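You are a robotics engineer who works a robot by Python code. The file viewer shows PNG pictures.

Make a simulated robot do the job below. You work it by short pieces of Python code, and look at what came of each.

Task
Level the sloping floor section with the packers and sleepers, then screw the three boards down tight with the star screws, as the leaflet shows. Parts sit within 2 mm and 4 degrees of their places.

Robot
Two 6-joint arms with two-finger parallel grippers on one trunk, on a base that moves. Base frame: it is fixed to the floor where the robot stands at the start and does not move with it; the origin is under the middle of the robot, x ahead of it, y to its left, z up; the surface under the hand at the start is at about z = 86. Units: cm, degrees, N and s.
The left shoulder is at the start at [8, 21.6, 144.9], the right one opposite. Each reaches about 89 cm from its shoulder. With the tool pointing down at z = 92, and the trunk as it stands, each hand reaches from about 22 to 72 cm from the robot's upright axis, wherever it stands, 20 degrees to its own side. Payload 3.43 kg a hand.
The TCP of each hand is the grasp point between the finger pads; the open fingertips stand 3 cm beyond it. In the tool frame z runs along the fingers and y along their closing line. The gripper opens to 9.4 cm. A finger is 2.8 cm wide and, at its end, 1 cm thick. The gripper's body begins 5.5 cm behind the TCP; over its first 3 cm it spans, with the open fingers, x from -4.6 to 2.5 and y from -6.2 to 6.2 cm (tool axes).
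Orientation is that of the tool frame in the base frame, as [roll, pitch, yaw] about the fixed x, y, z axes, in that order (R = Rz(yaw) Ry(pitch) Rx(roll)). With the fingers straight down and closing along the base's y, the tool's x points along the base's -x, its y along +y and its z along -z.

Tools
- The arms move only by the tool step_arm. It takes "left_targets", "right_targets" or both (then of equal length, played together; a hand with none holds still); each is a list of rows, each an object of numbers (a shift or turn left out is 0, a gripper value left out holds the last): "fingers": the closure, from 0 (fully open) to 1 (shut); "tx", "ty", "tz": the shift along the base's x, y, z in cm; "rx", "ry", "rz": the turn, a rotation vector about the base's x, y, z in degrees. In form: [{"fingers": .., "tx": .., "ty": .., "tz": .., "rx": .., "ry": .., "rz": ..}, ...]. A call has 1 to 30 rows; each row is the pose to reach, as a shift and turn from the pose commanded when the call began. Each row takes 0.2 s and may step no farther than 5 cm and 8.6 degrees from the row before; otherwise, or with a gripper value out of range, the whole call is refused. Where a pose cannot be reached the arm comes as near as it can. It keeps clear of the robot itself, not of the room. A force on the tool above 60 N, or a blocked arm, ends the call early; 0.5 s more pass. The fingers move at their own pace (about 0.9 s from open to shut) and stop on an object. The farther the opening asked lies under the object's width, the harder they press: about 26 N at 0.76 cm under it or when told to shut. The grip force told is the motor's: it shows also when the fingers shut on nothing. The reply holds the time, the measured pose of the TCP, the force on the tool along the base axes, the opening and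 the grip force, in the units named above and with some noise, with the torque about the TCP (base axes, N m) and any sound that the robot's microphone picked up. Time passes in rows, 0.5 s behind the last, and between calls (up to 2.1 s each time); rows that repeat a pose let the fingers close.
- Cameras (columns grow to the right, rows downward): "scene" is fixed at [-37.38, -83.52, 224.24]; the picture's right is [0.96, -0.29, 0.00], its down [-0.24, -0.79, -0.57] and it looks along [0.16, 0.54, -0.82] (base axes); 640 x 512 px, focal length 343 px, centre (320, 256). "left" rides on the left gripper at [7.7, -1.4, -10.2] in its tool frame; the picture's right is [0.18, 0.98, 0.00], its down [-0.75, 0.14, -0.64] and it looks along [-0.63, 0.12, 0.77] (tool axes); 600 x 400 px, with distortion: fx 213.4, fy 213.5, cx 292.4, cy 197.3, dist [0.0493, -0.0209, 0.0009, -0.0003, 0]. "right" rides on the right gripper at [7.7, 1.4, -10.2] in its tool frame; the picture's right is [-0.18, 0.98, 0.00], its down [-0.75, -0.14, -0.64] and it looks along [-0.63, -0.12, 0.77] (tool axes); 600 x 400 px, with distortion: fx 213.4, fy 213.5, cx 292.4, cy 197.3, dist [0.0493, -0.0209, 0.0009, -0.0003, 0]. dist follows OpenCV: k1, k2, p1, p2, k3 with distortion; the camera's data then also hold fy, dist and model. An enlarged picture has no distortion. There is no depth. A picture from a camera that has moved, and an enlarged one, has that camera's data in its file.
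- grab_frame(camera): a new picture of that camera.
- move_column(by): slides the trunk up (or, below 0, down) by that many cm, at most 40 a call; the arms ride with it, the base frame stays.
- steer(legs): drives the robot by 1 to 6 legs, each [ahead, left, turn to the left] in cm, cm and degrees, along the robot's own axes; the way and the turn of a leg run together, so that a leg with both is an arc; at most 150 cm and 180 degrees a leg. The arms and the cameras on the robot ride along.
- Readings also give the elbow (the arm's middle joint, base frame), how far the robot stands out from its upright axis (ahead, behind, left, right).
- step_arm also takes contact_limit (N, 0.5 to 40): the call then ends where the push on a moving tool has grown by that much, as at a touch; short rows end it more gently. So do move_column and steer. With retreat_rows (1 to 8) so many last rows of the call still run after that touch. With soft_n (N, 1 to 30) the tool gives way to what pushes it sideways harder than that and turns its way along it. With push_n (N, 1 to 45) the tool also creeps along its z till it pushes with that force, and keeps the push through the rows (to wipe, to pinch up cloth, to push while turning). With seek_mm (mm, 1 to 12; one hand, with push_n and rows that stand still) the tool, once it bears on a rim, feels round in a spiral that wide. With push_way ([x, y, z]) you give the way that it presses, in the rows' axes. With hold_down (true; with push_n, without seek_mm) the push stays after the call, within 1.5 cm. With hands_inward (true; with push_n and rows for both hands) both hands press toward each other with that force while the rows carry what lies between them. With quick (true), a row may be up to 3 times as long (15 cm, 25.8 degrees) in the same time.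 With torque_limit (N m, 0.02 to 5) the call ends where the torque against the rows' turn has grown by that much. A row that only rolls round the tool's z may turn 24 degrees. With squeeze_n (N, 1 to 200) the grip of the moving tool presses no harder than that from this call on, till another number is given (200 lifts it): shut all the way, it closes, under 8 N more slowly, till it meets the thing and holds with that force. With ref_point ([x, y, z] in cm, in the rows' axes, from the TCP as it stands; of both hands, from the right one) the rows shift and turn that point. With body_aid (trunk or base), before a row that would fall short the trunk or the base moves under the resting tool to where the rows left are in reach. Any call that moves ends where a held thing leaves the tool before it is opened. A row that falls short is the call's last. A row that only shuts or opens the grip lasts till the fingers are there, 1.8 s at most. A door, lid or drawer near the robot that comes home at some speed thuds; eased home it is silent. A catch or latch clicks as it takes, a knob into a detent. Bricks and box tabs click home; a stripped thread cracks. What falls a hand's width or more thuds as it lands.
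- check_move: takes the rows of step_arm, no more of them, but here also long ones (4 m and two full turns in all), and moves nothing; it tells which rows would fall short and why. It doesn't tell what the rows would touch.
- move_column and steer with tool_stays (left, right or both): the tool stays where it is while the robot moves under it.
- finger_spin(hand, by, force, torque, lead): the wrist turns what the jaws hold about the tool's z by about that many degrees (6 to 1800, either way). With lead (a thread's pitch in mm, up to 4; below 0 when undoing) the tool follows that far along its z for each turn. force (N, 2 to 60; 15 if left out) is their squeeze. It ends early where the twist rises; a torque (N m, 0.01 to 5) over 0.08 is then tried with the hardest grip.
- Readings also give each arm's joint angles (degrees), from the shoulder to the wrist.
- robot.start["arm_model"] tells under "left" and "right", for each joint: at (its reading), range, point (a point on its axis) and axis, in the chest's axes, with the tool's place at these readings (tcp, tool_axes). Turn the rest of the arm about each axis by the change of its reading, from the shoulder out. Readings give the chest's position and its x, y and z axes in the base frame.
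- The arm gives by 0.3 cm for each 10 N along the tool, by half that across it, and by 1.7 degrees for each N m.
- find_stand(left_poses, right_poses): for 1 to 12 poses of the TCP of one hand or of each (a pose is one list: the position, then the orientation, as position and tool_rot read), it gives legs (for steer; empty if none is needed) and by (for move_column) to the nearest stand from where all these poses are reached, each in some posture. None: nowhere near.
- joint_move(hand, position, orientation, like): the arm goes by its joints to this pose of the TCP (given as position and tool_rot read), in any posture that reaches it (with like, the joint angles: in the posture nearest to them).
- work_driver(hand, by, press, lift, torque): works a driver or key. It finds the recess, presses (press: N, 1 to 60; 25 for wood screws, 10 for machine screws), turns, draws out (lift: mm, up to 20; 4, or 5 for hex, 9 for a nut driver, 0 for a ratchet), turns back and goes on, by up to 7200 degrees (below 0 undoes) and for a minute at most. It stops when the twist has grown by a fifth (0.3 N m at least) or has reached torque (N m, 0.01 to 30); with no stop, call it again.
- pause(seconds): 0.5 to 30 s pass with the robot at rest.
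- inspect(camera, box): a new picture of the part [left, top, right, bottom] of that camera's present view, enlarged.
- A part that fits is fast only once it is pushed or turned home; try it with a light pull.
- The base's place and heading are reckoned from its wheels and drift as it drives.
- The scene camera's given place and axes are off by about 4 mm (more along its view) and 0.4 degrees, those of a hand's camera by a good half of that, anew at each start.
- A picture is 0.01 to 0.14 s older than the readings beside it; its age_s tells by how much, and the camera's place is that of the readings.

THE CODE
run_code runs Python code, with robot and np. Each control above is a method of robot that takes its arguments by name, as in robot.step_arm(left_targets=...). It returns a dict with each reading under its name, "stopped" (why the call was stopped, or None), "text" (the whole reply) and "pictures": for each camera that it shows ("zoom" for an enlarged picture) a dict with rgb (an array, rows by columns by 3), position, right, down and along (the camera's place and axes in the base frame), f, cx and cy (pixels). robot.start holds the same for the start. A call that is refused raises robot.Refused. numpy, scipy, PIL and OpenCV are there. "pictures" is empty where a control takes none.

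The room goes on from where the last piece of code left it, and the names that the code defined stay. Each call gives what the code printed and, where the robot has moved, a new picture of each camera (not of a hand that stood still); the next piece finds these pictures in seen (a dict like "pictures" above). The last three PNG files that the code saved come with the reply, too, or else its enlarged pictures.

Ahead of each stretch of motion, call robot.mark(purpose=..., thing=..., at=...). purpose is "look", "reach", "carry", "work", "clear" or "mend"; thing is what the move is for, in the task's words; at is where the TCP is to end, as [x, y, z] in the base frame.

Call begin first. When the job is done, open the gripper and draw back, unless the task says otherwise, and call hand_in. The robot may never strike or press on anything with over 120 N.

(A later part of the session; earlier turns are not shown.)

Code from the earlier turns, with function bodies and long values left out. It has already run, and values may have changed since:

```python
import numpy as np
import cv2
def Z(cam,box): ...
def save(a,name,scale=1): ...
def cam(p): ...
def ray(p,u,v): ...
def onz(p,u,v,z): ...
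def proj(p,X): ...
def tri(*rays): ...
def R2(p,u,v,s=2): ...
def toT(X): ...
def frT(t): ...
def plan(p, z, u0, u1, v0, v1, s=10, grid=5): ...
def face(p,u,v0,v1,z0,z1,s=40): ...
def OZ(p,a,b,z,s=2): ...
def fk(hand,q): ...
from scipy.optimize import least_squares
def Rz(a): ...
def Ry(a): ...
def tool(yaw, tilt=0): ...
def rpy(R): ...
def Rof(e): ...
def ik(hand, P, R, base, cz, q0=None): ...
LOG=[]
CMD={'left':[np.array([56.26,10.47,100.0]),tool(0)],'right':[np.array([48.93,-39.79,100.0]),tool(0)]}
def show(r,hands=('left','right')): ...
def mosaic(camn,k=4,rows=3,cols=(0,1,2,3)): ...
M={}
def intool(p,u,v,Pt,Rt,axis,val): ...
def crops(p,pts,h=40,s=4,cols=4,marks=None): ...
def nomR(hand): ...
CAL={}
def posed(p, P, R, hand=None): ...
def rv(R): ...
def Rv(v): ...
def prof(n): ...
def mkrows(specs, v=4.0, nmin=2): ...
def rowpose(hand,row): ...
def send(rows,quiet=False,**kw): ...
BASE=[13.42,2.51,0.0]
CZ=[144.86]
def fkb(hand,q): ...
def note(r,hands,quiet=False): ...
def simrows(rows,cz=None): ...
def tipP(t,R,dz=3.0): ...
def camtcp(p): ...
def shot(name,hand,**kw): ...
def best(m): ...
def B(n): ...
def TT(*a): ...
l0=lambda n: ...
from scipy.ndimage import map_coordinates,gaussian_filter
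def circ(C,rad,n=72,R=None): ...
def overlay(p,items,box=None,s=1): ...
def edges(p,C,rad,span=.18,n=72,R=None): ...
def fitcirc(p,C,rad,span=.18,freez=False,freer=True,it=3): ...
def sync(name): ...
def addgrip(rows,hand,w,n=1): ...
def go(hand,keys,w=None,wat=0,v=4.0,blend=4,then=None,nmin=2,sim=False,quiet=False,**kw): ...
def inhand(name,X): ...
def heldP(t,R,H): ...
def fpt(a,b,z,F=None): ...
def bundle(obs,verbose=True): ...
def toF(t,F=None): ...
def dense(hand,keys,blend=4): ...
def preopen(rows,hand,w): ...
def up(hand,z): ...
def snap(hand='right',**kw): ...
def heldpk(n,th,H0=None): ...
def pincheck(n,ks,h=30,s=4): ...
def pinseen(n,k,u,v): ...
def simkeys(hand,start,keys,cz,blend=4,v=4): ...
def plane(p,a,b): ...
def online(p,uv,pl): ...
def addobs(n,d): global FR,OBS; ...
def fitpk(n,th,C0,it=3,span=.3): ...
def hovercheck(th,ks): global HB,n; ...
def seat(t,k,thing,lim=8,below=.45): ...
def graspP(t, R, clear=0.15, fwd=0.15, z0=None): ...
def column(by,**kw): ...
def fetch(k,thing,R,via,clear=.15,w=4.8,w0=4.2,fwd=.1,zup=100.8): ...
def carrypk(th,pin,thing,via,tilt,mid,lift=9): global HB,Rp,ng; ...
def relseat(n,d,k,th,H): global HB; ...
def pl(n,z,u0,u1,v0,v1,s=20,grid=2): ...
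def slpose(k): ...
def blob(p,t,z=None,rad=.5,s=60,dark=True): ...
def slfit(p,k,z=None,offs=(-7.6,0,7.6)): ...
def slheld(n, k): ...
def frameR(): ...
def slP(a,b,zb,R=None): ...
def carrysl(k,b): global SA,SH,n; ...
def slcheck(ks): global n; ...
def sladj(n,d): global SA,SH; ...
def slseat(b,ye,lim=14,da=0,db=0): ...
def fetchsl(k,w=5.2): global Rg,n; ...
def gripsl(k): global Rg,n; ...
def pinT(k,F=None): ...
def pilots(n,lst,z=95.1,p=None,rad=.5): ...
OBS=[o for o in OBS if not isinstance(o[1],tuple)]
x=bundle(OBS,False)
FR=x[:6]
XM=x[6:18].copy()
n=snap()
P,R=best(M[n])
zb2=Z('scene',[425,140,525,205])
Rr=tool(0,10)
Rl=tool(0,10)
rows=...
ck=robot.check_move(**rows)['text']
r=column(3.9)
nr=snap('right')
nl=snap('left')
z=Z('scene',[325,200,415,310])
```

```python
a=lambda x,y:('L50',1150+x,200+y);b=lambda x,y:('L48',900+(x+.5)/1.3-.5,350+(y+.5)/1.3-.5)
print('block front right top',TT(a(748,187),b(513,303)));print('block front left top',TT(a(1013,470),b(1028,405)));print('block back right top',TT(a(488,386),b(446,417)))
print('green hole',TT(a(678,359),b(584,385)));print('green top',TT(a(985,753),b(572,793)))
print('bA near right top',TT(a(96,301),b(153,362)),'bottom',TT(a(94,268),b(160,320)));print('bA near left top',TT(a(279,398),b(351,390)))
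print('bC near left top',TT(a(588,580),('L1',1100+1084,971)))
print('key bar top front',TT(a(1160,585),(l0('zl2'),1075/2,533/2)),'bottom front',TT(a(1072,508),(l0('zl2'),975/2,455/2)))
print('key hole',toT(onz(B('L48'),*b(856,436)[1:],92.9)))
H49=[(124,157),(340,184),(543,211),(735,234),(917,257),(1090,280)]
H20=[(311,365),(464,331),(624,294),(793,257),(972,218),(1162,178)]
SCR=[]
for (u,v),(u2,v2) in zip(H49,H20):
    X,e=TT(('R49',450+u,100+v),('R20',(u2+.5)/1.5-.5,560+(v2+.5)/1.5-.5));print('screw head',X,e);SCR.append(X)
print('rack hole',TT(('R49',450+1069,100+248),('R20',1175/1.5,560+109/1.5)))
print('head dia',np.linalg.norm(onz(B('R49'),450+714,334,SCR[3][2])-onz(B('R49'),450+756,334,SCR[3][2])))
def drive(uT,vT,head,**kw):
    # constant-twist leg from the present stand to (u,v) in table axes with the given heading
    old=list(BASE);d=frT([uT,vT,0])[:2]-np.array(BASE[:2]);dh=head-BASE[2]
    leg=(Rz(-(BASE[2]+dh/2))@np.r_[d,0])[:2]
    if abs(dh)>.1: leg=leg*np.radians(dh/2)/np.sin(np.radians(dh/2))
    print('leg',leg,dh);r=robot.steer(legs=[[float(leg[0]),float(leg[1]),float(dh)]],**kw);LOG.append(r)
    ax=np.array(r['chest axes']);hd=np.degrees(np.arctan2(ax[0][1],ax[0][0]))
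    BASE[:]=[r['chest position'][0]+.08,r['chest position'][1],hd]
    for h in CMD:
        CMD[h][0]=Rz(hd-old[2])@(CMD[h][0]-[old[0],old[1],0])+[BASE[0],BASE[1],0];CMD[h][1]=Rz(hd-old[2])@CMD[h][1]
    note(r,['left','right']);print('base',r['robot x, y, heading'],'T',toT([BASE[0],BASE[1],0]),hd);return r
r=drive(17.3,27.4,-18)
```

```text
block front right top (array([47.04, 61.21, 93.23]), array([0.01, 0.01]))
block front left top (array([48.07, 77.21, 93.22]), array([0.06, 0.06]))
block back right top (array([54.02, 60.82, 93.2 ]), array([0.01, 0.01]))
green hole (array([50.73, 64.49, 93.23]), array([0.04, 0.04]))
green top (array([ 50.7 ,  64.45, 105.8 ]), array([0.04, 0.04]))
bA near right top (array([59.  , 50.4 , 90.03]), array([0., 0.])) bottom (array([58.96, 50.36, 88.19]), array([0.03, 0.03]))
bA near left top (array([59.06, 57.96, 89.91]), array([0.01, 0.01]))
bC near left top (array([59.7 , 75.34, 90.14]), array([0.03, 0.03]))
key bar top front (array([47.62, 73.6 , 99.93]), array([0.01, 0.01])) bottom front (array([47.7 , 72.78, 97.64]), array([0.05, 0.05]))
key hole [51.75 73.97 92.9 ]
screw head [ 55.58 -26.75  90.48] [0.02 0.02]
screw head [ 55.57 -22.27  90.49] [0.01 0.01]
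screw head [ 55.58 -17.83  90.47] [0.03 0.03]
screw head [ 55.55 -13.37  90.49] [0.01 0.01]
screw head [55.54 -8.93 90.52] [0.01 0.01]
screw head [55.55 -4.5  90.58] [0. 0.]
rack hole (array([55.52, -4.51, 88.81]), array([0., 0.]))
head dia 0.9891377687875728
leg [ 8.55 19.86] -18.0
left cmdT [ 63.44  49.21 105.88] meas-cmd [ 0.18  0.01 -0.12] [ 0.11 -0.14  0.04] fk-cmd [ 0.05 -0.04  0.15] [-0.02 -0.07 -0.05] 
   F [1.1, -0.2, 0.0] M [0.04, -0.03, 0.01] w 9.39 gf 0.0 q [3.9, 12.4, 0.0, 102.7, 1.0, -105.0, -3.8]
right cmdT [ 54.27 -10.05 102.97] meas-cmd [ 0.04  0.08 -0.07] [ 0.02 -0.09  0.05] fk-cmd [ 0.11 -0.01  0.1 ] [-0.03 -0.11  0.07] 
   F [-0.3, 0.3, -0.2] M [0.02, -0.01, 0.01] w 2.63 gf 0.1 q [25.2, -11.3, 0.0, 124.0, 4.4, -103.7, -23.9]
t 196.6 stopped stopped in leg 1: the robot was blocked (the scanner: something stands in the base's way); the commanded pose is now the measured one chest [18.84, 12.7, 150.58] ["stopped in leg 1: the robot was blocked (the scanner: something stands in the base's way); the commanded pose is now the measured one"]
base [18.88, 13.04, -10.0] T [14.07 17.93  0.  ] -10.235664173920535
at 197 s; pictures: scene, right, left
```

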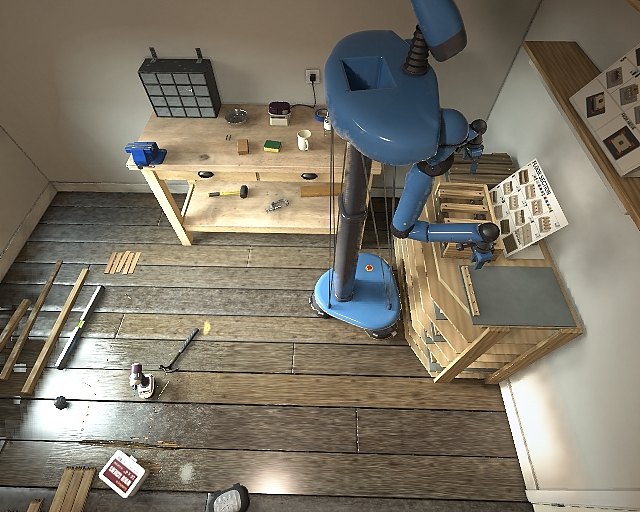

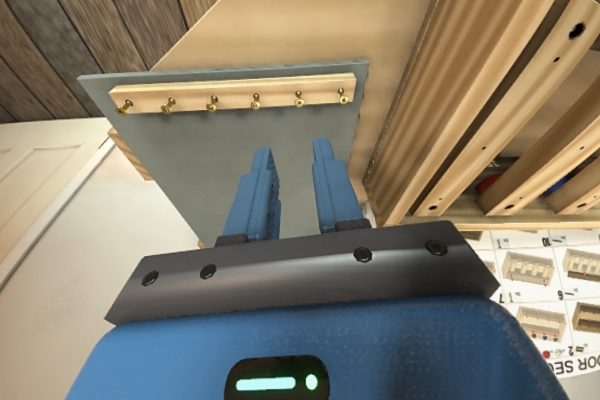

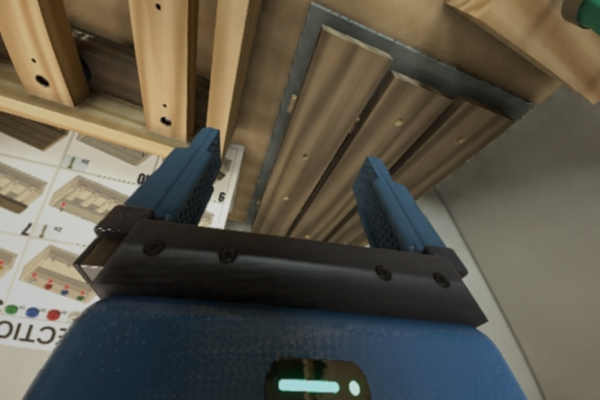

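```python
print(r['text'][-520:])
z=Z('scene',[300,200,450,350]);save(z['rgb'],'a.png',1.6)
save(plan(z,8,-25,60,-25,95,8,10),'b.png')
```

```text
3
right_grip_force: 0.1
right_joint angles: [25.2, -11.3, 0.0, 124.0, 4.4, -103.7, -23.9]
right_elbow: [20.21, -7.79, 114.19]
trunk travel left (down, up): [-83.7, 0.3]
robot x, y, heading: [18.88, 13.04, -10.0]
stands out: [56.7, 39.0, 36.9, 38.2]
chest position: [18.84, 12.7, 150.58]
chest axes: [[0.9841, -0.1777, -0.0002], [0.1777, 0.9841, 0.0], [0.0002, 0.0, 1.0]]
stops so far: 1
stopped in leg 1: the robot was blocked (the scanner: something stands in the base's way); the commanded pose is now the measured one
at 197 s; pictures: a.png, b.png
```

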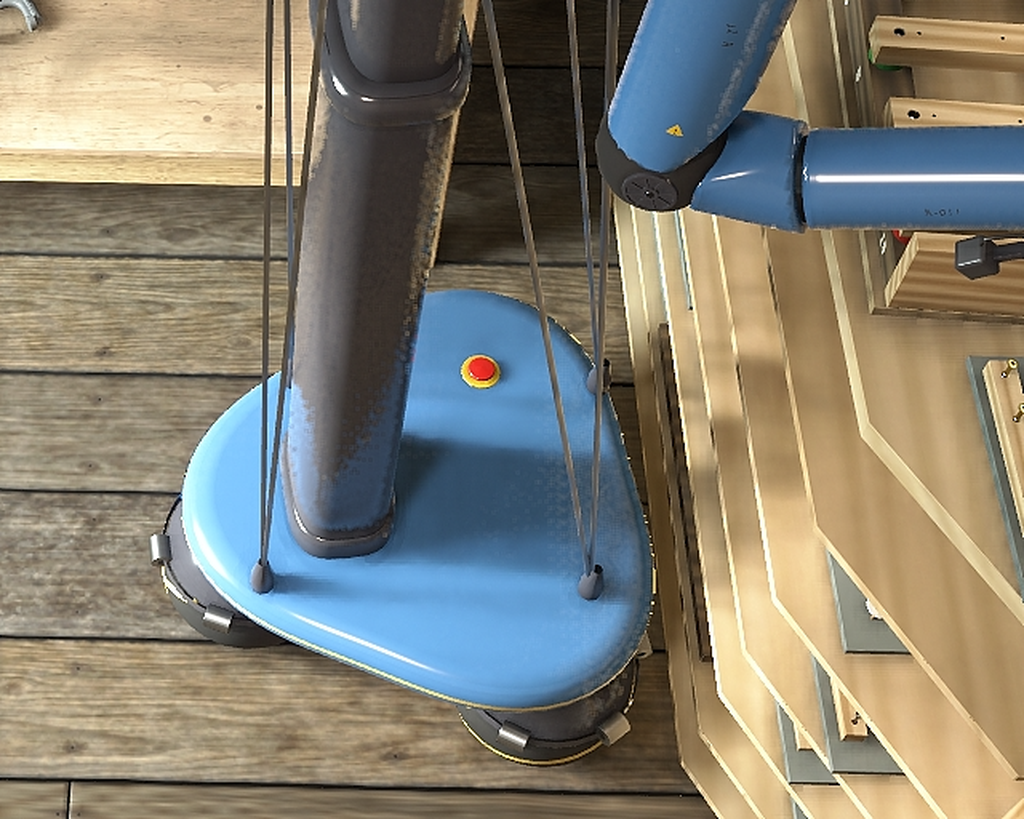

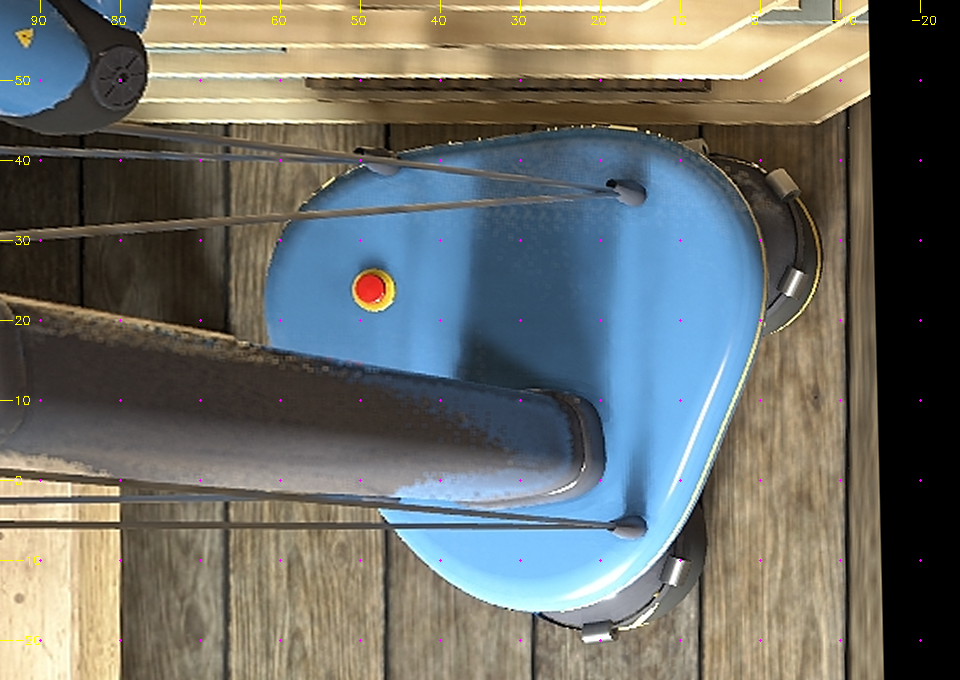

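```python
robot.mark(purpose='reach',thing='board',at=frT([69,55,106]).tolist())
r=drive(15.7,30,-18);save(np.zeros((8,8,3)),'a.png')
```

```text
leg [ 2.45 11.95] -7.764335826079465
left cmdT [ 64.78  50.4  105.88] meas-cmd [-0.07  0.08  0.02] [ 0.03 -0.03  0.04] fk-cmd [ 0.05 -0.04  0.15] [-0.02 -0.07 -0.05] 
   F [0.6, 0.6, 0.3] M [-0.02, 0.03, 0.04] w 9.39 gf 0.0 q [3.9, 12.4, 0.0, 102.7, 1.0, -105.0, -3.8]
right cmdT [ 53.64  -8.52 102.97] meas-cmd [ 0.07  0.   -0.1 ] [ 0.01 -0.09  0.06] fk-cmd [ 0.11 -0.02  0.1 ] [-0.03 -0.11  0.07] 
   F [0.2, -0.2, 0.2] M [-0.05, 0.05, -0.03] w 2.63 gf 0.0 q [25.2, -11.3, 0.0, 124.0, 4.4, -103.7, -23.9]
t 199.8 stopped stopped in leg 1: the robot was blocked (the scanner: something stands in the base's way); the commanded pose is now the measured one chest [20.03, 15.31, 150.46] ["stopped in leg 1: the robot was blocked (the scanner: something stands in the base's way); the commanded pose is now the measured one"]
base [19.82, 14.91, -12.2] T [14.39 20.78  0.  ] -12.145979752766609
at 200 s; pictures: scene, right, left, a.png
```

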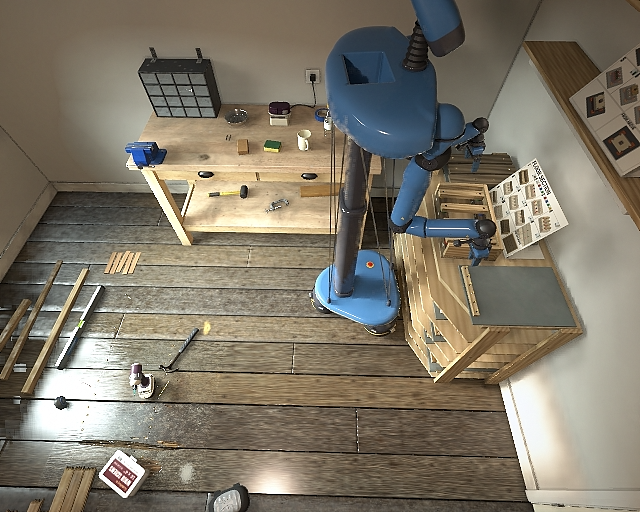

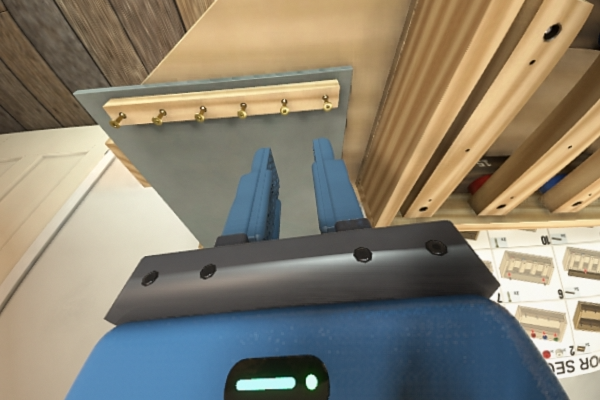

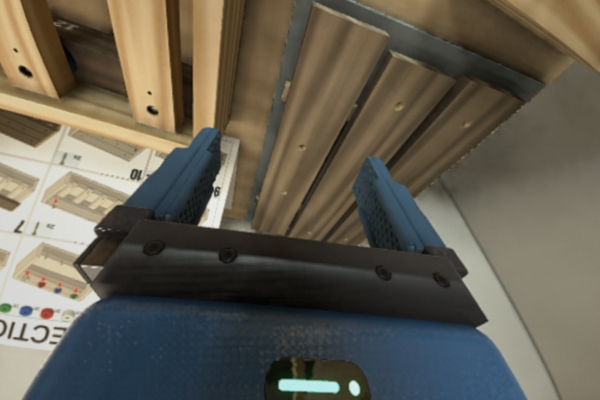

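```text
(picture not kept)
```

```python
def setbase():
    r=LOG[-1];P,R=np.array(r['left_position']),None
    print(r['robot x, y, heading'],r['chest position'],BASE,CZ)
BASE[:]=[20.05,15.27,-12.15];CZ[0]=150.6
nr=snap('right');nl=snap('left')
ZP=95.13
dR=pilots(nr,[(0,-15),(7.6,-15),(0,-5),(7.6,-5),(7.6,5),(0,5)],ZP,rad=.8);dL=pilots(nl,[(7.6,15),(7.6,5),(0,15),(7.6,-5)],ZP,rad=.8)
save(plan(B(nl),90,56,101,44,82,18,2),'a.png')
```

```text
R51 pic-cmd [-0.04  0.07 -0.09] [ 0.03 -0.1  -0.08]
L52 pic-cmd [ 0.13  0.01 -0.02] [ 0.05 -0.05  0.04]
0 -15 [  0.01 -15.31  95.13] dia 0.34
7.6 -15 [  7.63 -15.3   95.13] dia 0.33
0 -5 [ 0.05 -5.31 95.13] dia 0.33
7.6 -5 [ 7.67 -5.32 95.13] dia 0.32
7.6 5 [ 7.66  4.7  95.13] dia 0.32
0 5 not seen
7.6 15 [ 7.76 14.72 95.13] dia 0.33
7.6 5 [ 7.76  4.72 95.13] dia 0.33
code78:5: RuntimeWarning: divide by zero encountered in divide
  lo,hi=np.percentile(im,2),np.percentile(im,70);w=np.clip(((lo+hi)/2-im)/((hi-lo)*.3)+.5,0,1)
0 15 not seen
7.6 -5 not seen
at 200 s; pictures: a.png
```

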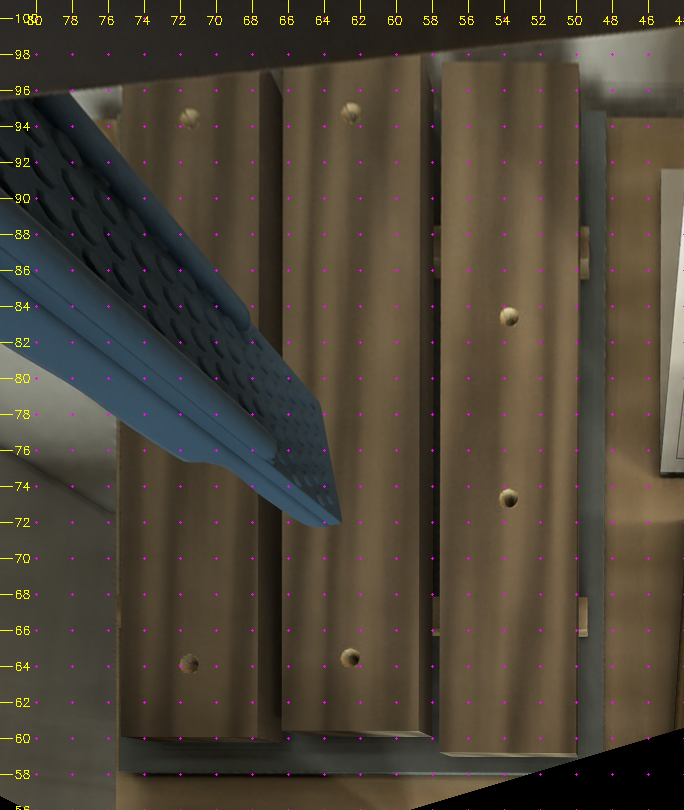

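```python
def refit(ds,free_z=True):
    # ds: list of (picture, {(a,b,z):(u,v)}); the frame's place in the present axes
    def f(x):
        F=np.r_[x[:3],FR[3:]];res=[]
        for p,d in ds:
            for k,uv in d.items(): res+=list(proj(p,frT(fpt(k[0],k[1],k[2]+x[3],F)))[0]-uv)
        return np.r_[res,(x[2]-FR[2])/.3,x[3]/(.1 if free_z else .001)]
    s=least_squares(f,np.r_[FR[:3],0]);print('refit',s.x,'res',s.fun[:-2].round(1));return s.x
refit([(B(nl),dL)]);x=refit([(B(nr),dR)]);x=refit([(B(nr),dR),(B(nl),dL)]);FR=np.r_[x[:3],FR[3:]]
ZB=90.2
for tilt in (12,15,18,20):
    R=tool(-18,tilt);P=graspP((79.0,71.2),R,0,0,z0=88.5)
    for cz in (150.6,148,146,144,142,140,138):
        q,e,m,el=ik('left',P,R,BASE,cz)
        if e<.05 and q[3]>31: print(tilt,cz,q.round(),toT(P));break
```

```text
refit [59.86 23.08 -3.37 -0.  ] res [ 0. -0. -0.  0.]
refit [59.76 23.08 -3.44 -0.01] res [-0.1  0.7 -0.4  0.   0.4 -0.2  0.6 -0.5 -0.6 -0. ]
refit [59.81 23.12 -3.56 -0.02] res [ 0.9  1.1  0.   0.2  0.3  0.8  0.4  0.  -1.9  1.   0.8 -0.3  0.2 -1.9]
12 138 [ 22.  49.   0.  38.   6. -76. -28.] [78.66 71.2  91.41]
15 140 [ 22.  47.   0.  38.   7. -72. -29.] [78.52 71.2  91.46]
18 142 [ 23.  45.   0.  37.   9. -67. -31.] [78.38 71.2  91.5 ]
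20 144 [ 23.  45.   0.  33.  11. -61. -33.] [78.29 71.2  91.52]
at 200 s; pictures: none, as the robot has not moved
```

```python
def column(by,hands=('left','right'),**kw):
    r=robot.move_column(by=by,**kw);LOG.append(r)
    new=(CZ[0]+by+(r['chest position'][2]+.03))/2;d=new-CZ[0];CZ[0]=new
    for h in CMD: CMD[h][0]=CMD[h][0]+[0,0,d]
    note(r,hands);return r
def run(specs,mark=None,v=4.0,pre=None,post=None,sim=True,**kw):
    rows=mkrows(specs,v=v)
    if post: addgrip(rows,*post)
    if pre: preopen(rows,*pre)
    if sim: simrows(rows)
    ck=robot.check_move(**rows)['text'];assert 'every row' in ck,ck
    if mark: robot.mark(purpose=mark[0],thing=mark[1],at=[float(a) for a in mark[2]])
    r=send(rows,**kw);save(np.zeros((8,8,3)),'a.png');return r
Rg=tool(-18,15);Pg=graspP((79.0,71.25),Rg,0,0,z0=88.5)
r=run({'left':dict(keys=[(Pg+[0,0,10.6+4],Rg)],w=8.2),'right':dict(keys=[(frT([54.5,-8.5,106.3]),tool(-14,15))])},('reach','board',Pg))
r=column(-10.6)
```

```text
left 9 rows; margin 10.7 err 0.00 minJ4 48 elbow z 116 end q [ 22.  45.   0.  48.   7. -80. -28.] elbowT [ 45.04  56.26 127.65]
right 9 rows; margin 10.6 err 0.00 minJ4 124 elbow z 114 end q [  26.  -11.    0.  129.    6. -104.  -22.] elbowT [ 21.25   1.25 114.35]
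left cmdT [ 78.52  71.25 106.06] meas-cmd [-0.09  0.21 -0.18] [-0.21 -0.04  0.35] fk-cmd [-0.05  0.11 -0.05] [-0.17  0.02  0.32] 
   F [-0.8, 0.7, 0.3] M [-0.01, -0.02, 0.0] w 8.22 gf 0.1 q [22.3, 45.0, 0.0, 48.4, 7.2, -80.2, -28.2]
right cmdT [ 54.5  -8.5 106.3] meas-cmd [ 0.02  0.1  -0.24] [-0.07  0.12  0.07] fk-cmd [-0.   -0.06  0.05] [-0.18  0.06 -0.08] 
   F [0.2, 0.0, 0.0] M [0.04, 0.01, 0.01] w 2.63 gf 0.0 q [25.7, -11.2, 0.0, 129.5, 6.0, -104.4, -21.6]
t 201.9 stopped None chest [20.05, 15.33, 150.46] []
left cmdT [78.52 71.25 95.48] meas-cmd [-0.1   0.23 -0.09] [-0.12 -0.07  0.37] fk-cmd [-0.02  0.15  0.07] [-0.08 -0.05  0.41] 
   F [-0.8, -0.7, 0.7] M [-0.03, 0.0, 0.01] w 8.22 gf 0.1 q [22.3, 45.0, 0.0, 48.6, 7.1, -80.3, -28.1]
right cmdT [54.5  -8.5  95.72] meas-cmd [-0.04  0.1  -0.02] [-0.07  0.12  0.07] fk-cmd [-0.01 -0.1   0.14] [-0.26  0.12 -0.11] 
   F [-0.1, -0.1, 0.1] M [-0.01, 0.03, 0.02] w 2.63 gf 0.1 q [25.7, -11.1, 0.0, 129.6, 5.9, -104.6, -21.6]
t 203.7 stopped None chest [20.03, 15.38, 140.01] []
at 204 s; pictures: scene, right, left, a.png
```

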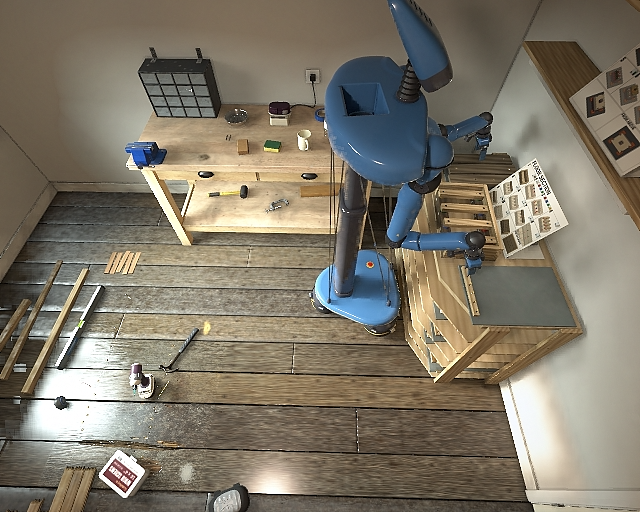

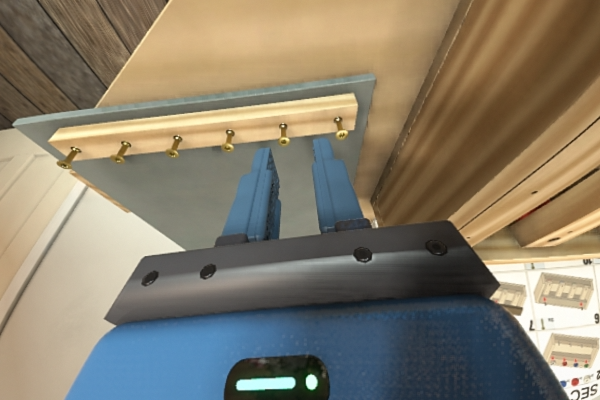

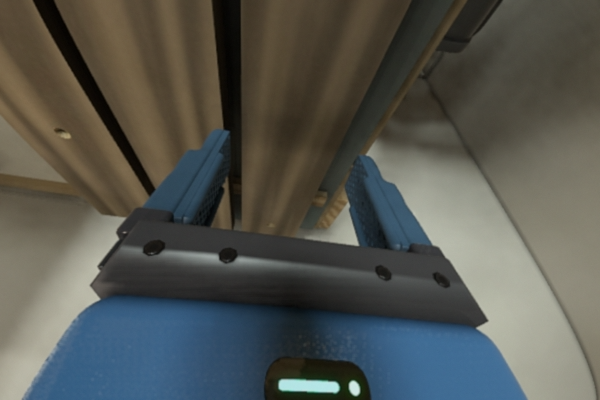

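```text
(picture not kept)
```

```python
n=snap('left');P,R=best(M[n]);print(toT(P))
save(np.hstack([plan(B(n),ZB,70,100,56,80,28,1),cv2.resize(M[n]['rgb'][:,600:1700],(819,840))]),'a.png')
```

```text
L53 pic-cmd [ 0.06  0.2  -0.16] [-0.16 -0.01  0.48]
[78.45 71.42 95.45]
at 204 s; pictures: a.png
```

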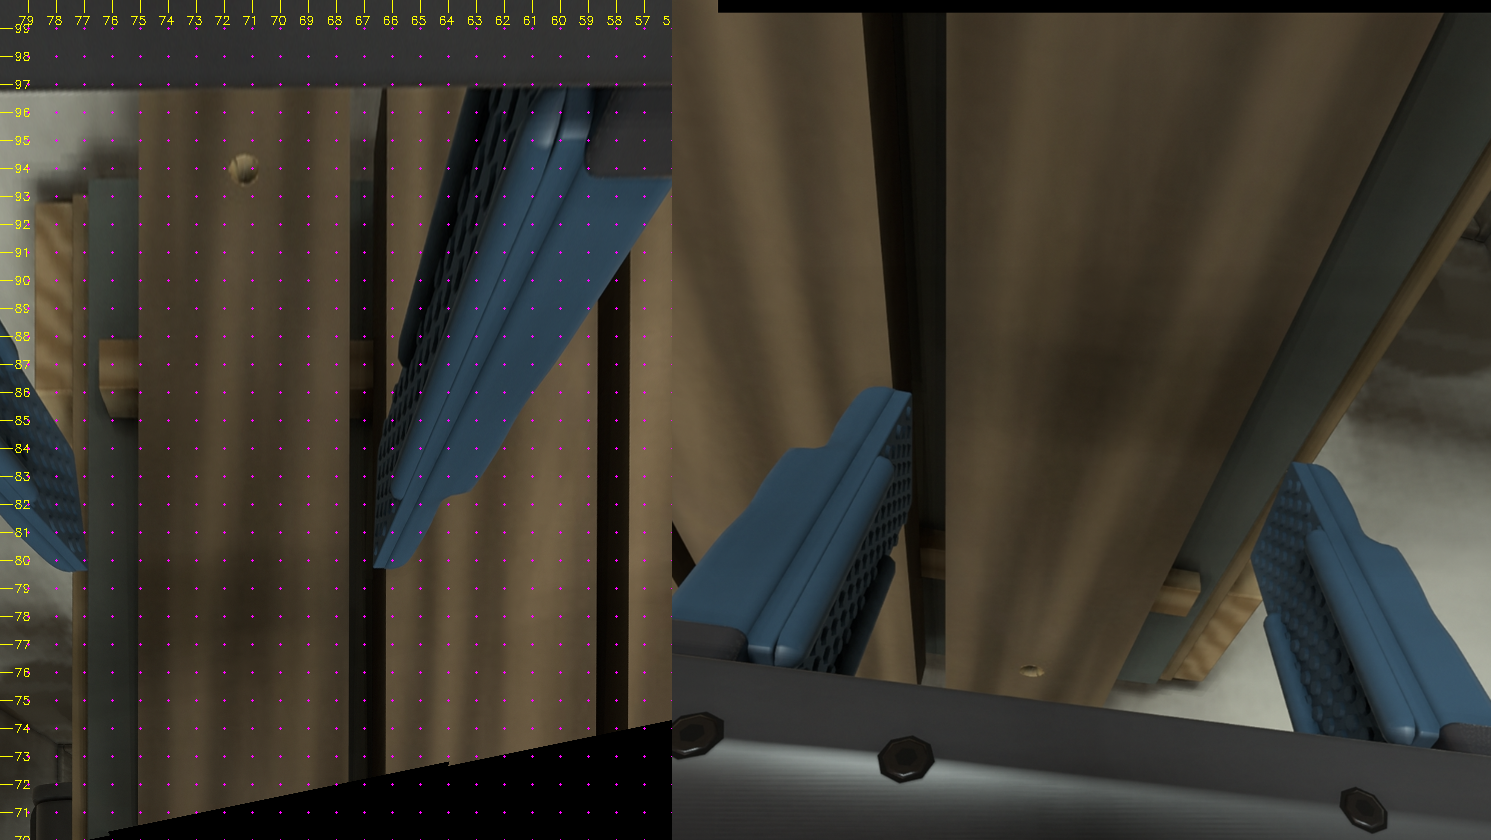

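```python
p=B(n)
c1=intool(p,921,528,P,R,0,1.57);c2=intool(p,1431,622,P,R,0,1.57);print(c1,c2,'mid y',(c1[1]+c2[1])/2)
YO=(c1[1]+c2[1])/2
Rg=tool(-18,15);Pg=graspP((79.1,71.47-YO),Rg,0,0.25,z0=88.3);print(toT(Pg))
r=go('left',[(Pg+[0,0,3],Rg),(Pg,Rg)],v=.45,blend=.4,contact_limit=6);save(crops(p,[(921,528),(1431,622)],h=25,cols=2),'a.png')
```

```text
[ 1.57 -4.1   2.44] [1.57 4.1  2.36] mid y 0.0009664987753663645
[78.87 71.47 91.26]
left cmdT [78.87 71.47 91.26] meas-cmd [-0.14  0.02 -0.28] [-0.18  0.06 -0.25] fk-cmd [-0.1  -0.18 -0.1 ] [-0.14  0.01 -0.16] 
   F [0.2, -0.3, -0.8] M [0.03, 0.03, -0.02] w 8.22 gf 0.1 q [22.1, 48.1, 0.0, 34.7, 7.6, -69.7, -29.9]
t 206.4 stopped None chest [20.05, 15.38, 140.0] []
at 206 s; pictures: scene, left, a.png
```

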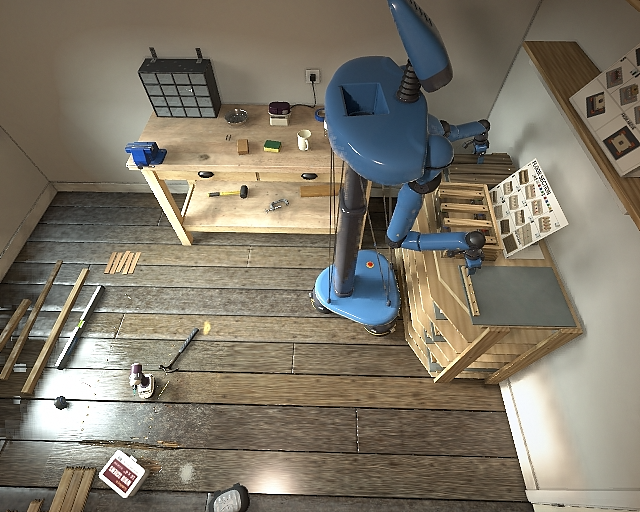

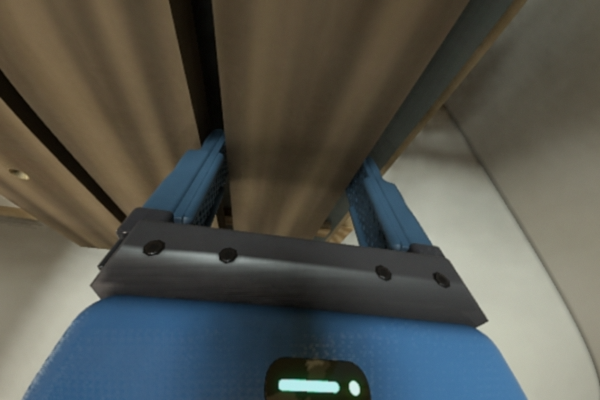

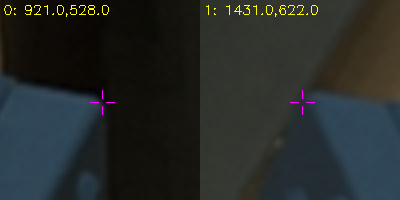

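```python
r=send({'left_targets':[dict(fingers=1-6.4/9.4)]});save(np.zeros((8,8,3)),'a.png')
```

```text
left cmdT [78.87 71.47 91.26] meas-cmd [-0.09 -0.02 -0.02] [-0.28  0.09 -0.28] fk-cmd [-0.07 -0.2  -0.1 ] [-0.21 -0.02 -0.23] 
   F [-1.1, -0.2, 1.2] M [-0.1, 0.02, -0.02] w 7.52 gf 25.9 q [22.1, 48.2, 0.0, 34.5, 7.7, -69.6, -30.0]
t 207.2 stopped None chest [20.02, 15.37, 140.0] []
at 207 s; pictures: scene, left, a.png
```

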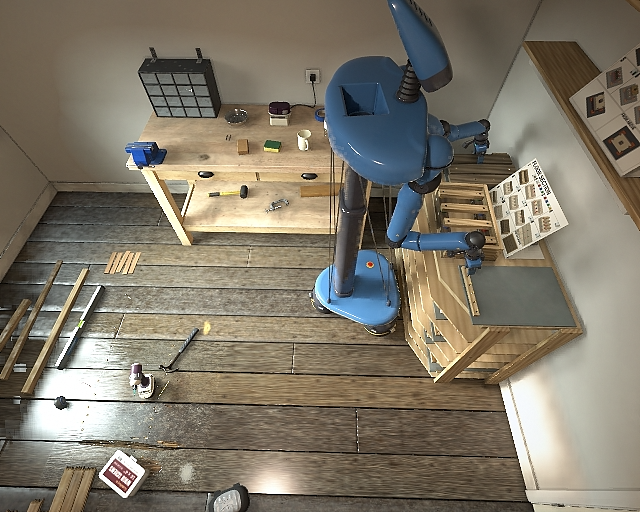

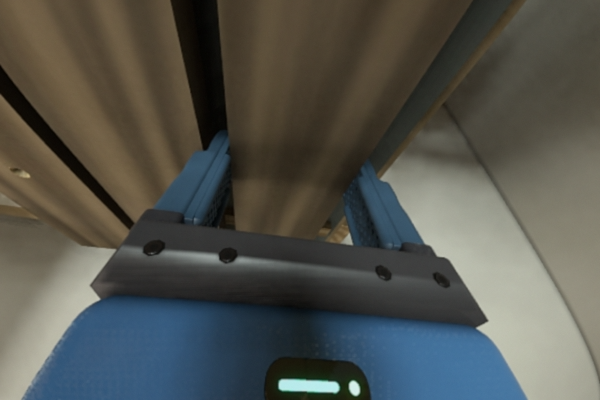

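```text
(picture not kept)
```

```python
def edgefit(p,z,org,dirv,off,ss,span=.35,sign=0):
    # strongest edge near the line org+s*dirv+off*normal (table axes) on the plane z: returns offsets at the stations ss
    g=gaussian_filter(p['rgb'].astype(float),(1.2,1.2,0)) if '_g' not in p else p['_g'];p['_g']=g
    dirv=np.array(dirv,float);nv=np.array([-dirv[1],dirv[0]]);ts=np.linspace(-span,span,71);out=[]
    for s in ss:
        acc=0
        for ds in (-.3,-.15,0,.15,.3):
            X=[frT(np.r_[np.array(org)+(s+ds)*dirv+(off+t)*nv,z]) for t in ts];q=proj(p,X)
            acc=acc+np.stack([map_coordinates(g[...,c],[q[:,1],q[:,0]],order=1) for c in range(3)],-1)
        d=acc[2:]-acc[:-2];gr=np.linalg.norm(d,axis=1) if sign==0 else sign*d.sum(1);out.append((off+ts[gr.argmax()+1],gr.max()/5))
    return np.array(out)
n=snap('left');P,R=best(M[n]);p=B(n);print(toT(P))
ss=[-8,-7,-6,-5,-4,-3]
for z in (90.1,90.2):
    a=edgefit(p,z,(79.1,71.35),(1,0),3.78,ss);b=edgefit(p,z,(79.1,71.35),(1,0),-3.78,ss);print(z,a.T,b.T,(a-b)[:,0],((a+b)/2)[:,0])
save(plan(p,90.15,68,92,62,80,25,1),'a.png')
```

```text
L54 pic-cmd [ 0.12 -0.04 -0.15] [-0.21 -0.02 -0.11]
[78.88 71.35 91.16]
90.1 [[ 3.86  3.86  3.85  3.85  3.85  3.85]
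 [19.68 18.71 13.97 11.21  8.11  3.43]] [[-3.44 -3.74 -3.74 -3.74 -3.74 -3.75]
 [ 0.02 49.97 47.28 43.26 33.8  26.63]] [7.3  7.6  7.59 7.59 7.59 7.6 ] [0.21 0.06 0.05 0.05 0.05 0.05]
90.2 [[ 3.8   3.8   3.8   3.8   3.79  3.79]
 [20.3  19.42 14.33 10.7   7.67  3.2 ]] [[-3.44 -3.71 -3.71 -3.71 -3.72 -3.72]
 [ 3.89 50.43 46.98 40.49 32.01 27.55]] [7.24 7.51 7.51 7.51 7.51 7.51] [0.18 0.04 0.04 0.04 0.04 0.04]
at 207 s; pictures: a.png
```

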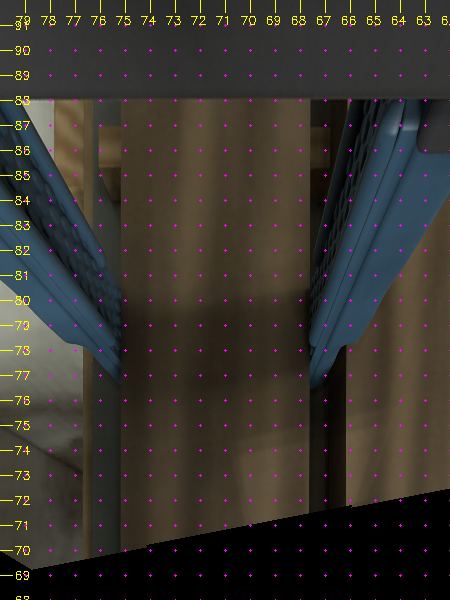

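```python
BT=1.9
def bdheld(n,c,yawT,z):
    global BH,BA_
    P,R=best(M[n]);BH=R.T@(frT([c[0],c[1],z])-P);BA_=R.T@Rz(yawT-18);print('BH',BH)
def bdP(u,v,zb,th,pitch=0,roll=0):
    # board centre (table axes), bottom height, yaw in table axes; pitch>0 lifts its +x end; roll>0 lifts its +y edge
    S=Rz(th-18)@Ry(-pitch)@Rv([roll,0,0]);R=S@BA_.T
    return frT([u,v,zb+BT])-R@BH,R
def bdF(a,b,zb,pitch=0,dth=0,roll=0):
    t=fpt(a,b,0);return bdP(t[0],t[1],zb,FR[2]+90+dth,pitch,roll)
bdheld(n,(79.12,71.40),-.1,90.11)
Pe,Re=bdF(5.85,0,97.7)
robot.mark(purpose='carry',thing='board',at=Pe.tolist())
r=column(10.6)
keys=[bdP(77,59,99,3),bdP(71.5,47,99,35),bdP(66.5,34,98.6,70),(Pe,Re)]
r=run({'left':dict(keys=keys,blend=6)},v=3.2)
```

```text
BH [0.04 0.06 1.08]
left cmdT [ 78.88  71.35 101.73] meas-cmd [-0.11 -0.01 -0.25] [-0.02  0.18 -0.07] fk-cmd [-0.11 -0.07 -0.06] [ 0.09 -0.    0.05] 
   F [0.2, -0.1, -3.3] M [0.0, 0.0, 0.0] w 7.51 gf 25.8 q [22.1, 48.0, 0.0, 34.8, 7.6, -69.7, -29.9]
right cmdT [ 54.5   -8.5  106.28] meas-cmd [ 0.04  0.08 -0.04] [-0.14  0.24  0.05] fk-cmd [ 0.01 -0.11  0.09] [-0.28  0.13 -0.02] 
   F [0.5, 0.3, -0.3] M [0.01, 0.02, -0.02] w 2.63 gf 0.1 q [25.7, -11.1, 0.0, 129.5, 5.9, -104.5, -21.7]
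t 209.1 stopped None chest [20.04, 15.38, 150.52] []
left 22 rows; margin 11.4 err 0.00 minJ4 39 elbow z 117 end q [ -36.   28.    0.   70.  -14. -103.  114.] elbowT [ 37.5   33.05 120.2 ]
left cmdT [ 65.69  22.51 100.65] meas-cmd [-0.03  0.06 -0.21] [-0.22  0.43 -0.21] fk-cmd [-0.06 -0.01  0.06] [-0.06  0.36 -0.21] 
   F [-0.4, -0.6, -2.3] M [0.0, 0.0, -0.02] w 7.51 gf 26.1 q [-35.5, 27.6, 0.0, 69.6, -13.7, -103.5, 113.3]
t 213.8 stopped None chest [19.96, 15.31, 150.49] []
at 214 s; pictures: scene, right, left, a.png
```

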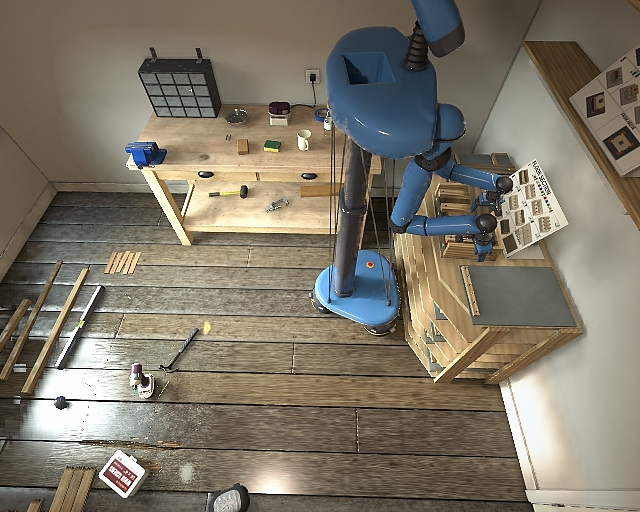

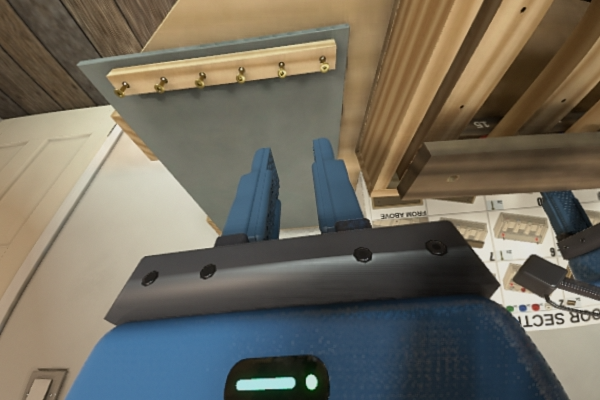

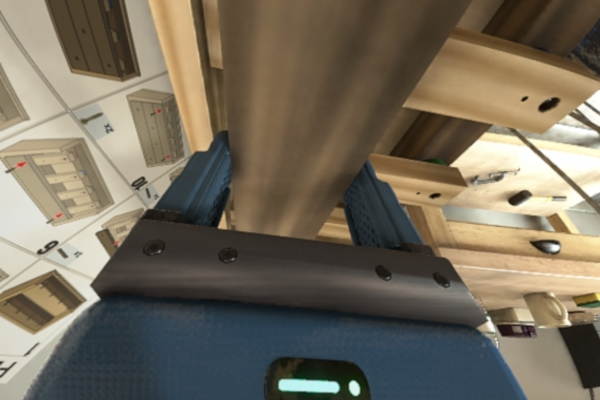

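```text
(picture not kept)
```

```python
nr=snap('right');nl=snap('left');P,R=best(M[nl]);S=R@BA_;C=P+R@BH
print('board centre',toF(toT(C)),'yaw err %.2f'%(np.degrees(np.arctan2(S[1,0],S[0,0]))+18-FR[2]-90),'pitch,roll',S[2,:2]*57.3)
dR=pilots(nr,[(0,-15),(0,-5),(0,5),(-7.6,-15)],ZP);dL=pilots(nl,[(-7.6,5),(-7.6,15),(0,5)],ZP)
def bdlines(C,S):
    L=lambda a,b:np.linspace(a,b,25)
    c=lambda x,y,z:C+S@np.array([x,y,z])
    return [L(c(-19,-3.79,0),c(-19,3.79,0)),L(c(-19,3.79,0),c(0,3.79,0)),L(c(-19,-3.79,0),c(0,-3.79,0)),L(c(-19,3.79,-BT),c(0,3.79,-BT)),L(c(-19,-3.79,-BT),c(-19,3.79,-BT)),circ(c(-15,0,0),.5,16)]
fl=lambda a,b:np.array([frT(fpt(*x)) for x in np.linspace(a,b,25)])
WALL=[fl((-11.4,-19.1,96.25),(11.4,-19.1,96.25)),fl((11.4,-19.1,96.25),(11.4,19.1,96.25))]
save(overlay(B(nr),bdlines(C,S)+WALL,[1400,400,2200,900],1.7),'a.png')
z=Z('scene',[425,140,525,265]);save(z['rgb'],'b.png')
```

```text
R55 pic-cmd [0.03 0.09 0.01] [-0.24  0.13 -0.14]
L56 pic-cmd [ 0.1   0.11 -0.17] [-0.16  0.44 -0.08]
board centre [ 5.82  0.03 99.53] yaw err -0.17 pitch,roll [-0.26  0.32]
0 -15 [ -0.04 -14.95  95.13] dia 0.34
0 -5 [-0.03 -4.91 95.13] dia 0.34
0 5 not seen
-7.6 -15 [ -7.66 -14.98  95.13] dia 0.34
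-7.6 5 [-7.46  4.76 95.13] dia 0.33
-7.6 15 [-7.46 15.05 95.13] dia 0.42
0 5 [-0.64  4.96 95.13] dia 0.24
at 214 s; pictures: a.png, b.png
```

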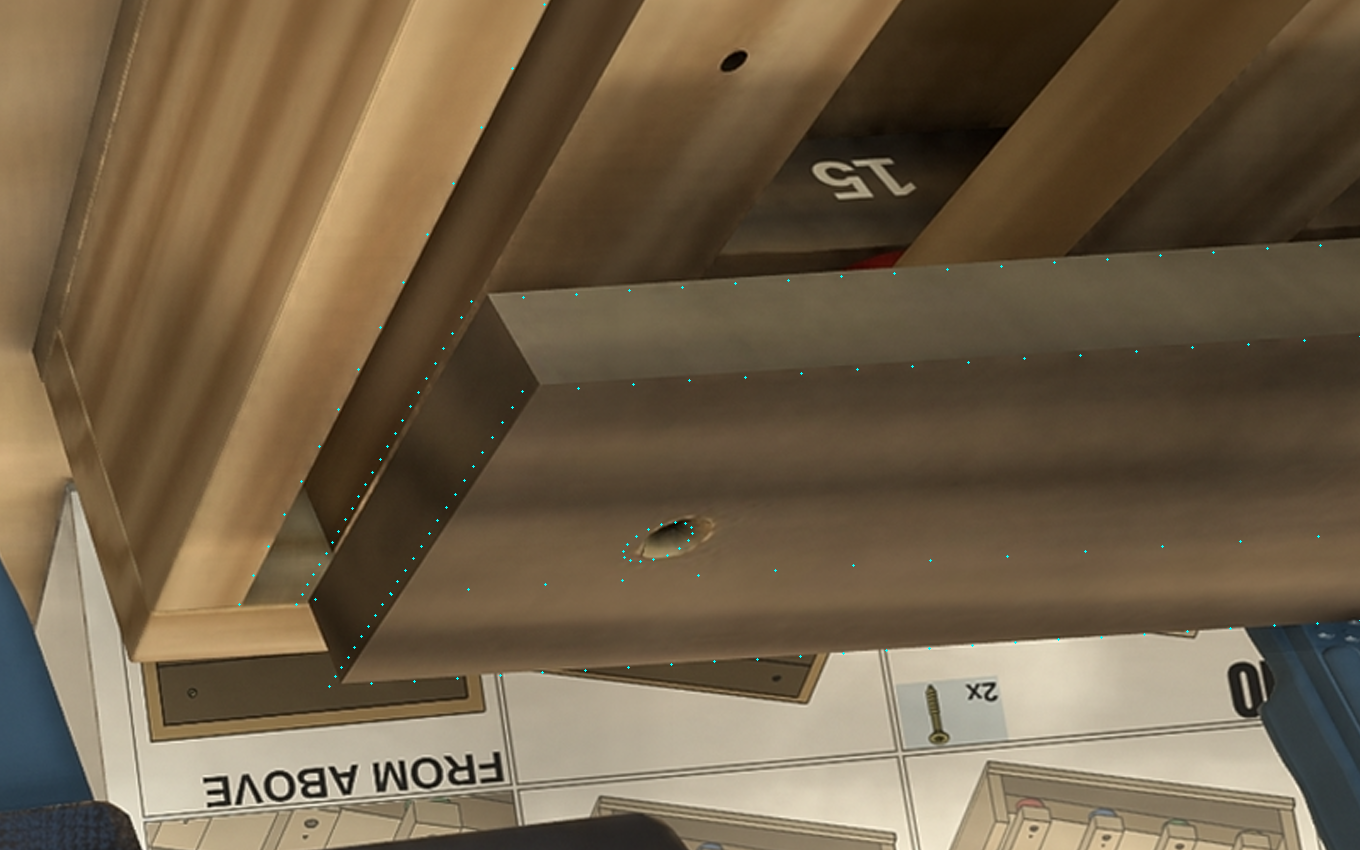

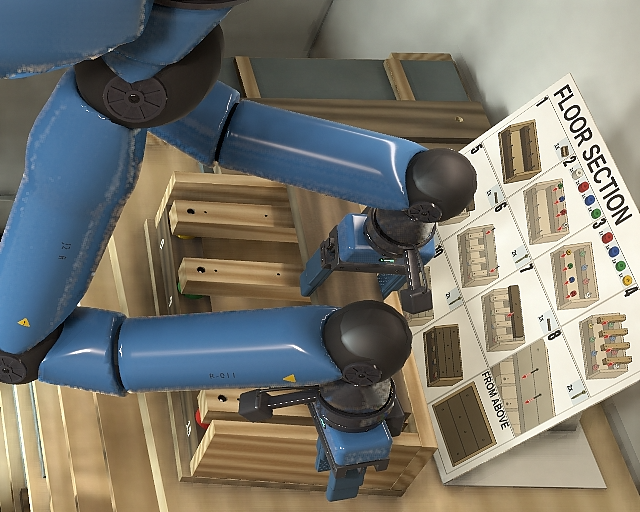

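```python
pr=B(nr);cv=lambda x,y:(1400+(x+.5)/1.7-.5,400+(y+.5)/1.7-.5)
ob=[((-1,3.79,0),cv(540,385)),((-1,-3.79,0),cv(341,683)),((-1,3.79,-BT),cv(490,294)),((0,0,0),cv(670,538))]
def f(x):
    res=[]
    for (e,y,z),uv in ob: res+=list(proj(pr,C+x[:3]+S@np.array([-15 if e==0 else -15-x[3],y,z]))[0]-uv)
    return res
s=least_squares(f,[0,0,0,4]);print('board by right cam',toF(toT(C+s.x[:3])),'end',s.x[3],s.fun.round(1))
print('wall',toF(toT(onz(pr,*cv(240,604),96.25))),toF(toT(onz(pr,*cv(546,3),96.25))))
# take the left hand's view of the frame as the reference for the left hand
FRR=FR.copy();d=np.array([.1,-.2]);FRL=FR.copy();FRL[:2]=fpt(d[0],d[1],0)[:2];FR=FRL
robot.mark(purpose='carry',thing='board',at=bdF(5.8,0,95.13)[0].tolist())
keys=[bdF(5.8,.55,97.2,2),bdF(5.8,.55,96.4,2),bdF(5.8,-.35,96.4,2)]
r=go('left',keys,v=.35,blend=.25,contact_limit=3.5)
P,R=np.array(r['left_position']),Rof(r['left_tool_rot']);print('centre',toF(toT(P+R@BH)));save(np.zeros((8,8,3)),'a.png')
```

```text
board by right cam [ 5.64  0.1  99.6 ] end 3.920909152231563 [ 0.7 -0.1  0.5  0.1 -1.1  0.  -0.  -0. ]
wall [ 11.42 -19.07  96.25] [ -1.91 -19.08  96.25]
CMD reset left
left cmdT [65.6  22.36 99.35] meas-cmd [0. 0. 0.] [0. 0. 0.] fk-cmd [ 0.04 -0.15  0.08] [ 0.1  -0.08 -0.01] 
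   F [-0.2, 0.8, -2.6] M [-0.01, 0.01, 0.04] w 7.51 gf 26.1 q [-36.4, 28.5, 0.0, 65.5, -15.3, -101.3, 114.6]
t 216.3 stopped stopped in row 10 (left hand): the force on the tool changed by as much as was asked; the commanded pose now lies on the row's line, as far along as the tool got chest [19.97, 15.3, 150.49] ["stopped in row 10 (left hand): the force on the tool changed by as much as was asked; the commanded pose now lies on the row's line, as far along as the tool got"]
centre [ 5.67  0.07 98.31]
at 216 s; pictures: scene, left, a.png
```

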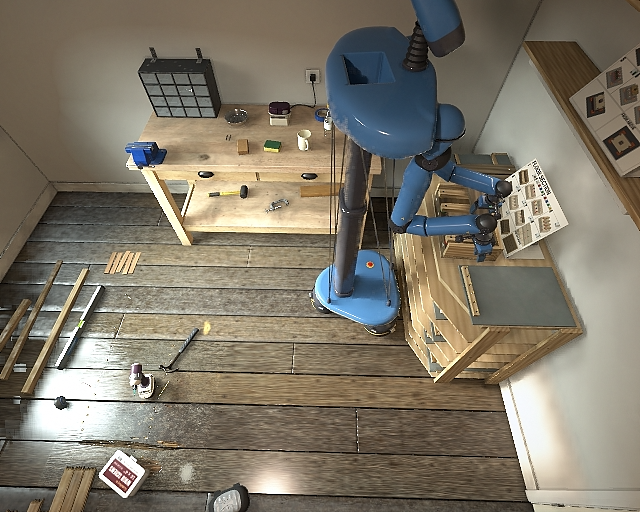

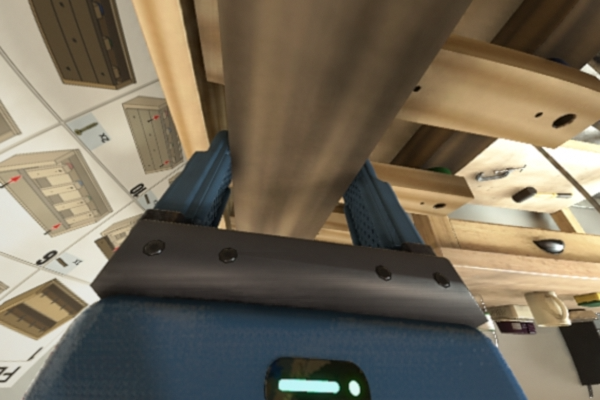

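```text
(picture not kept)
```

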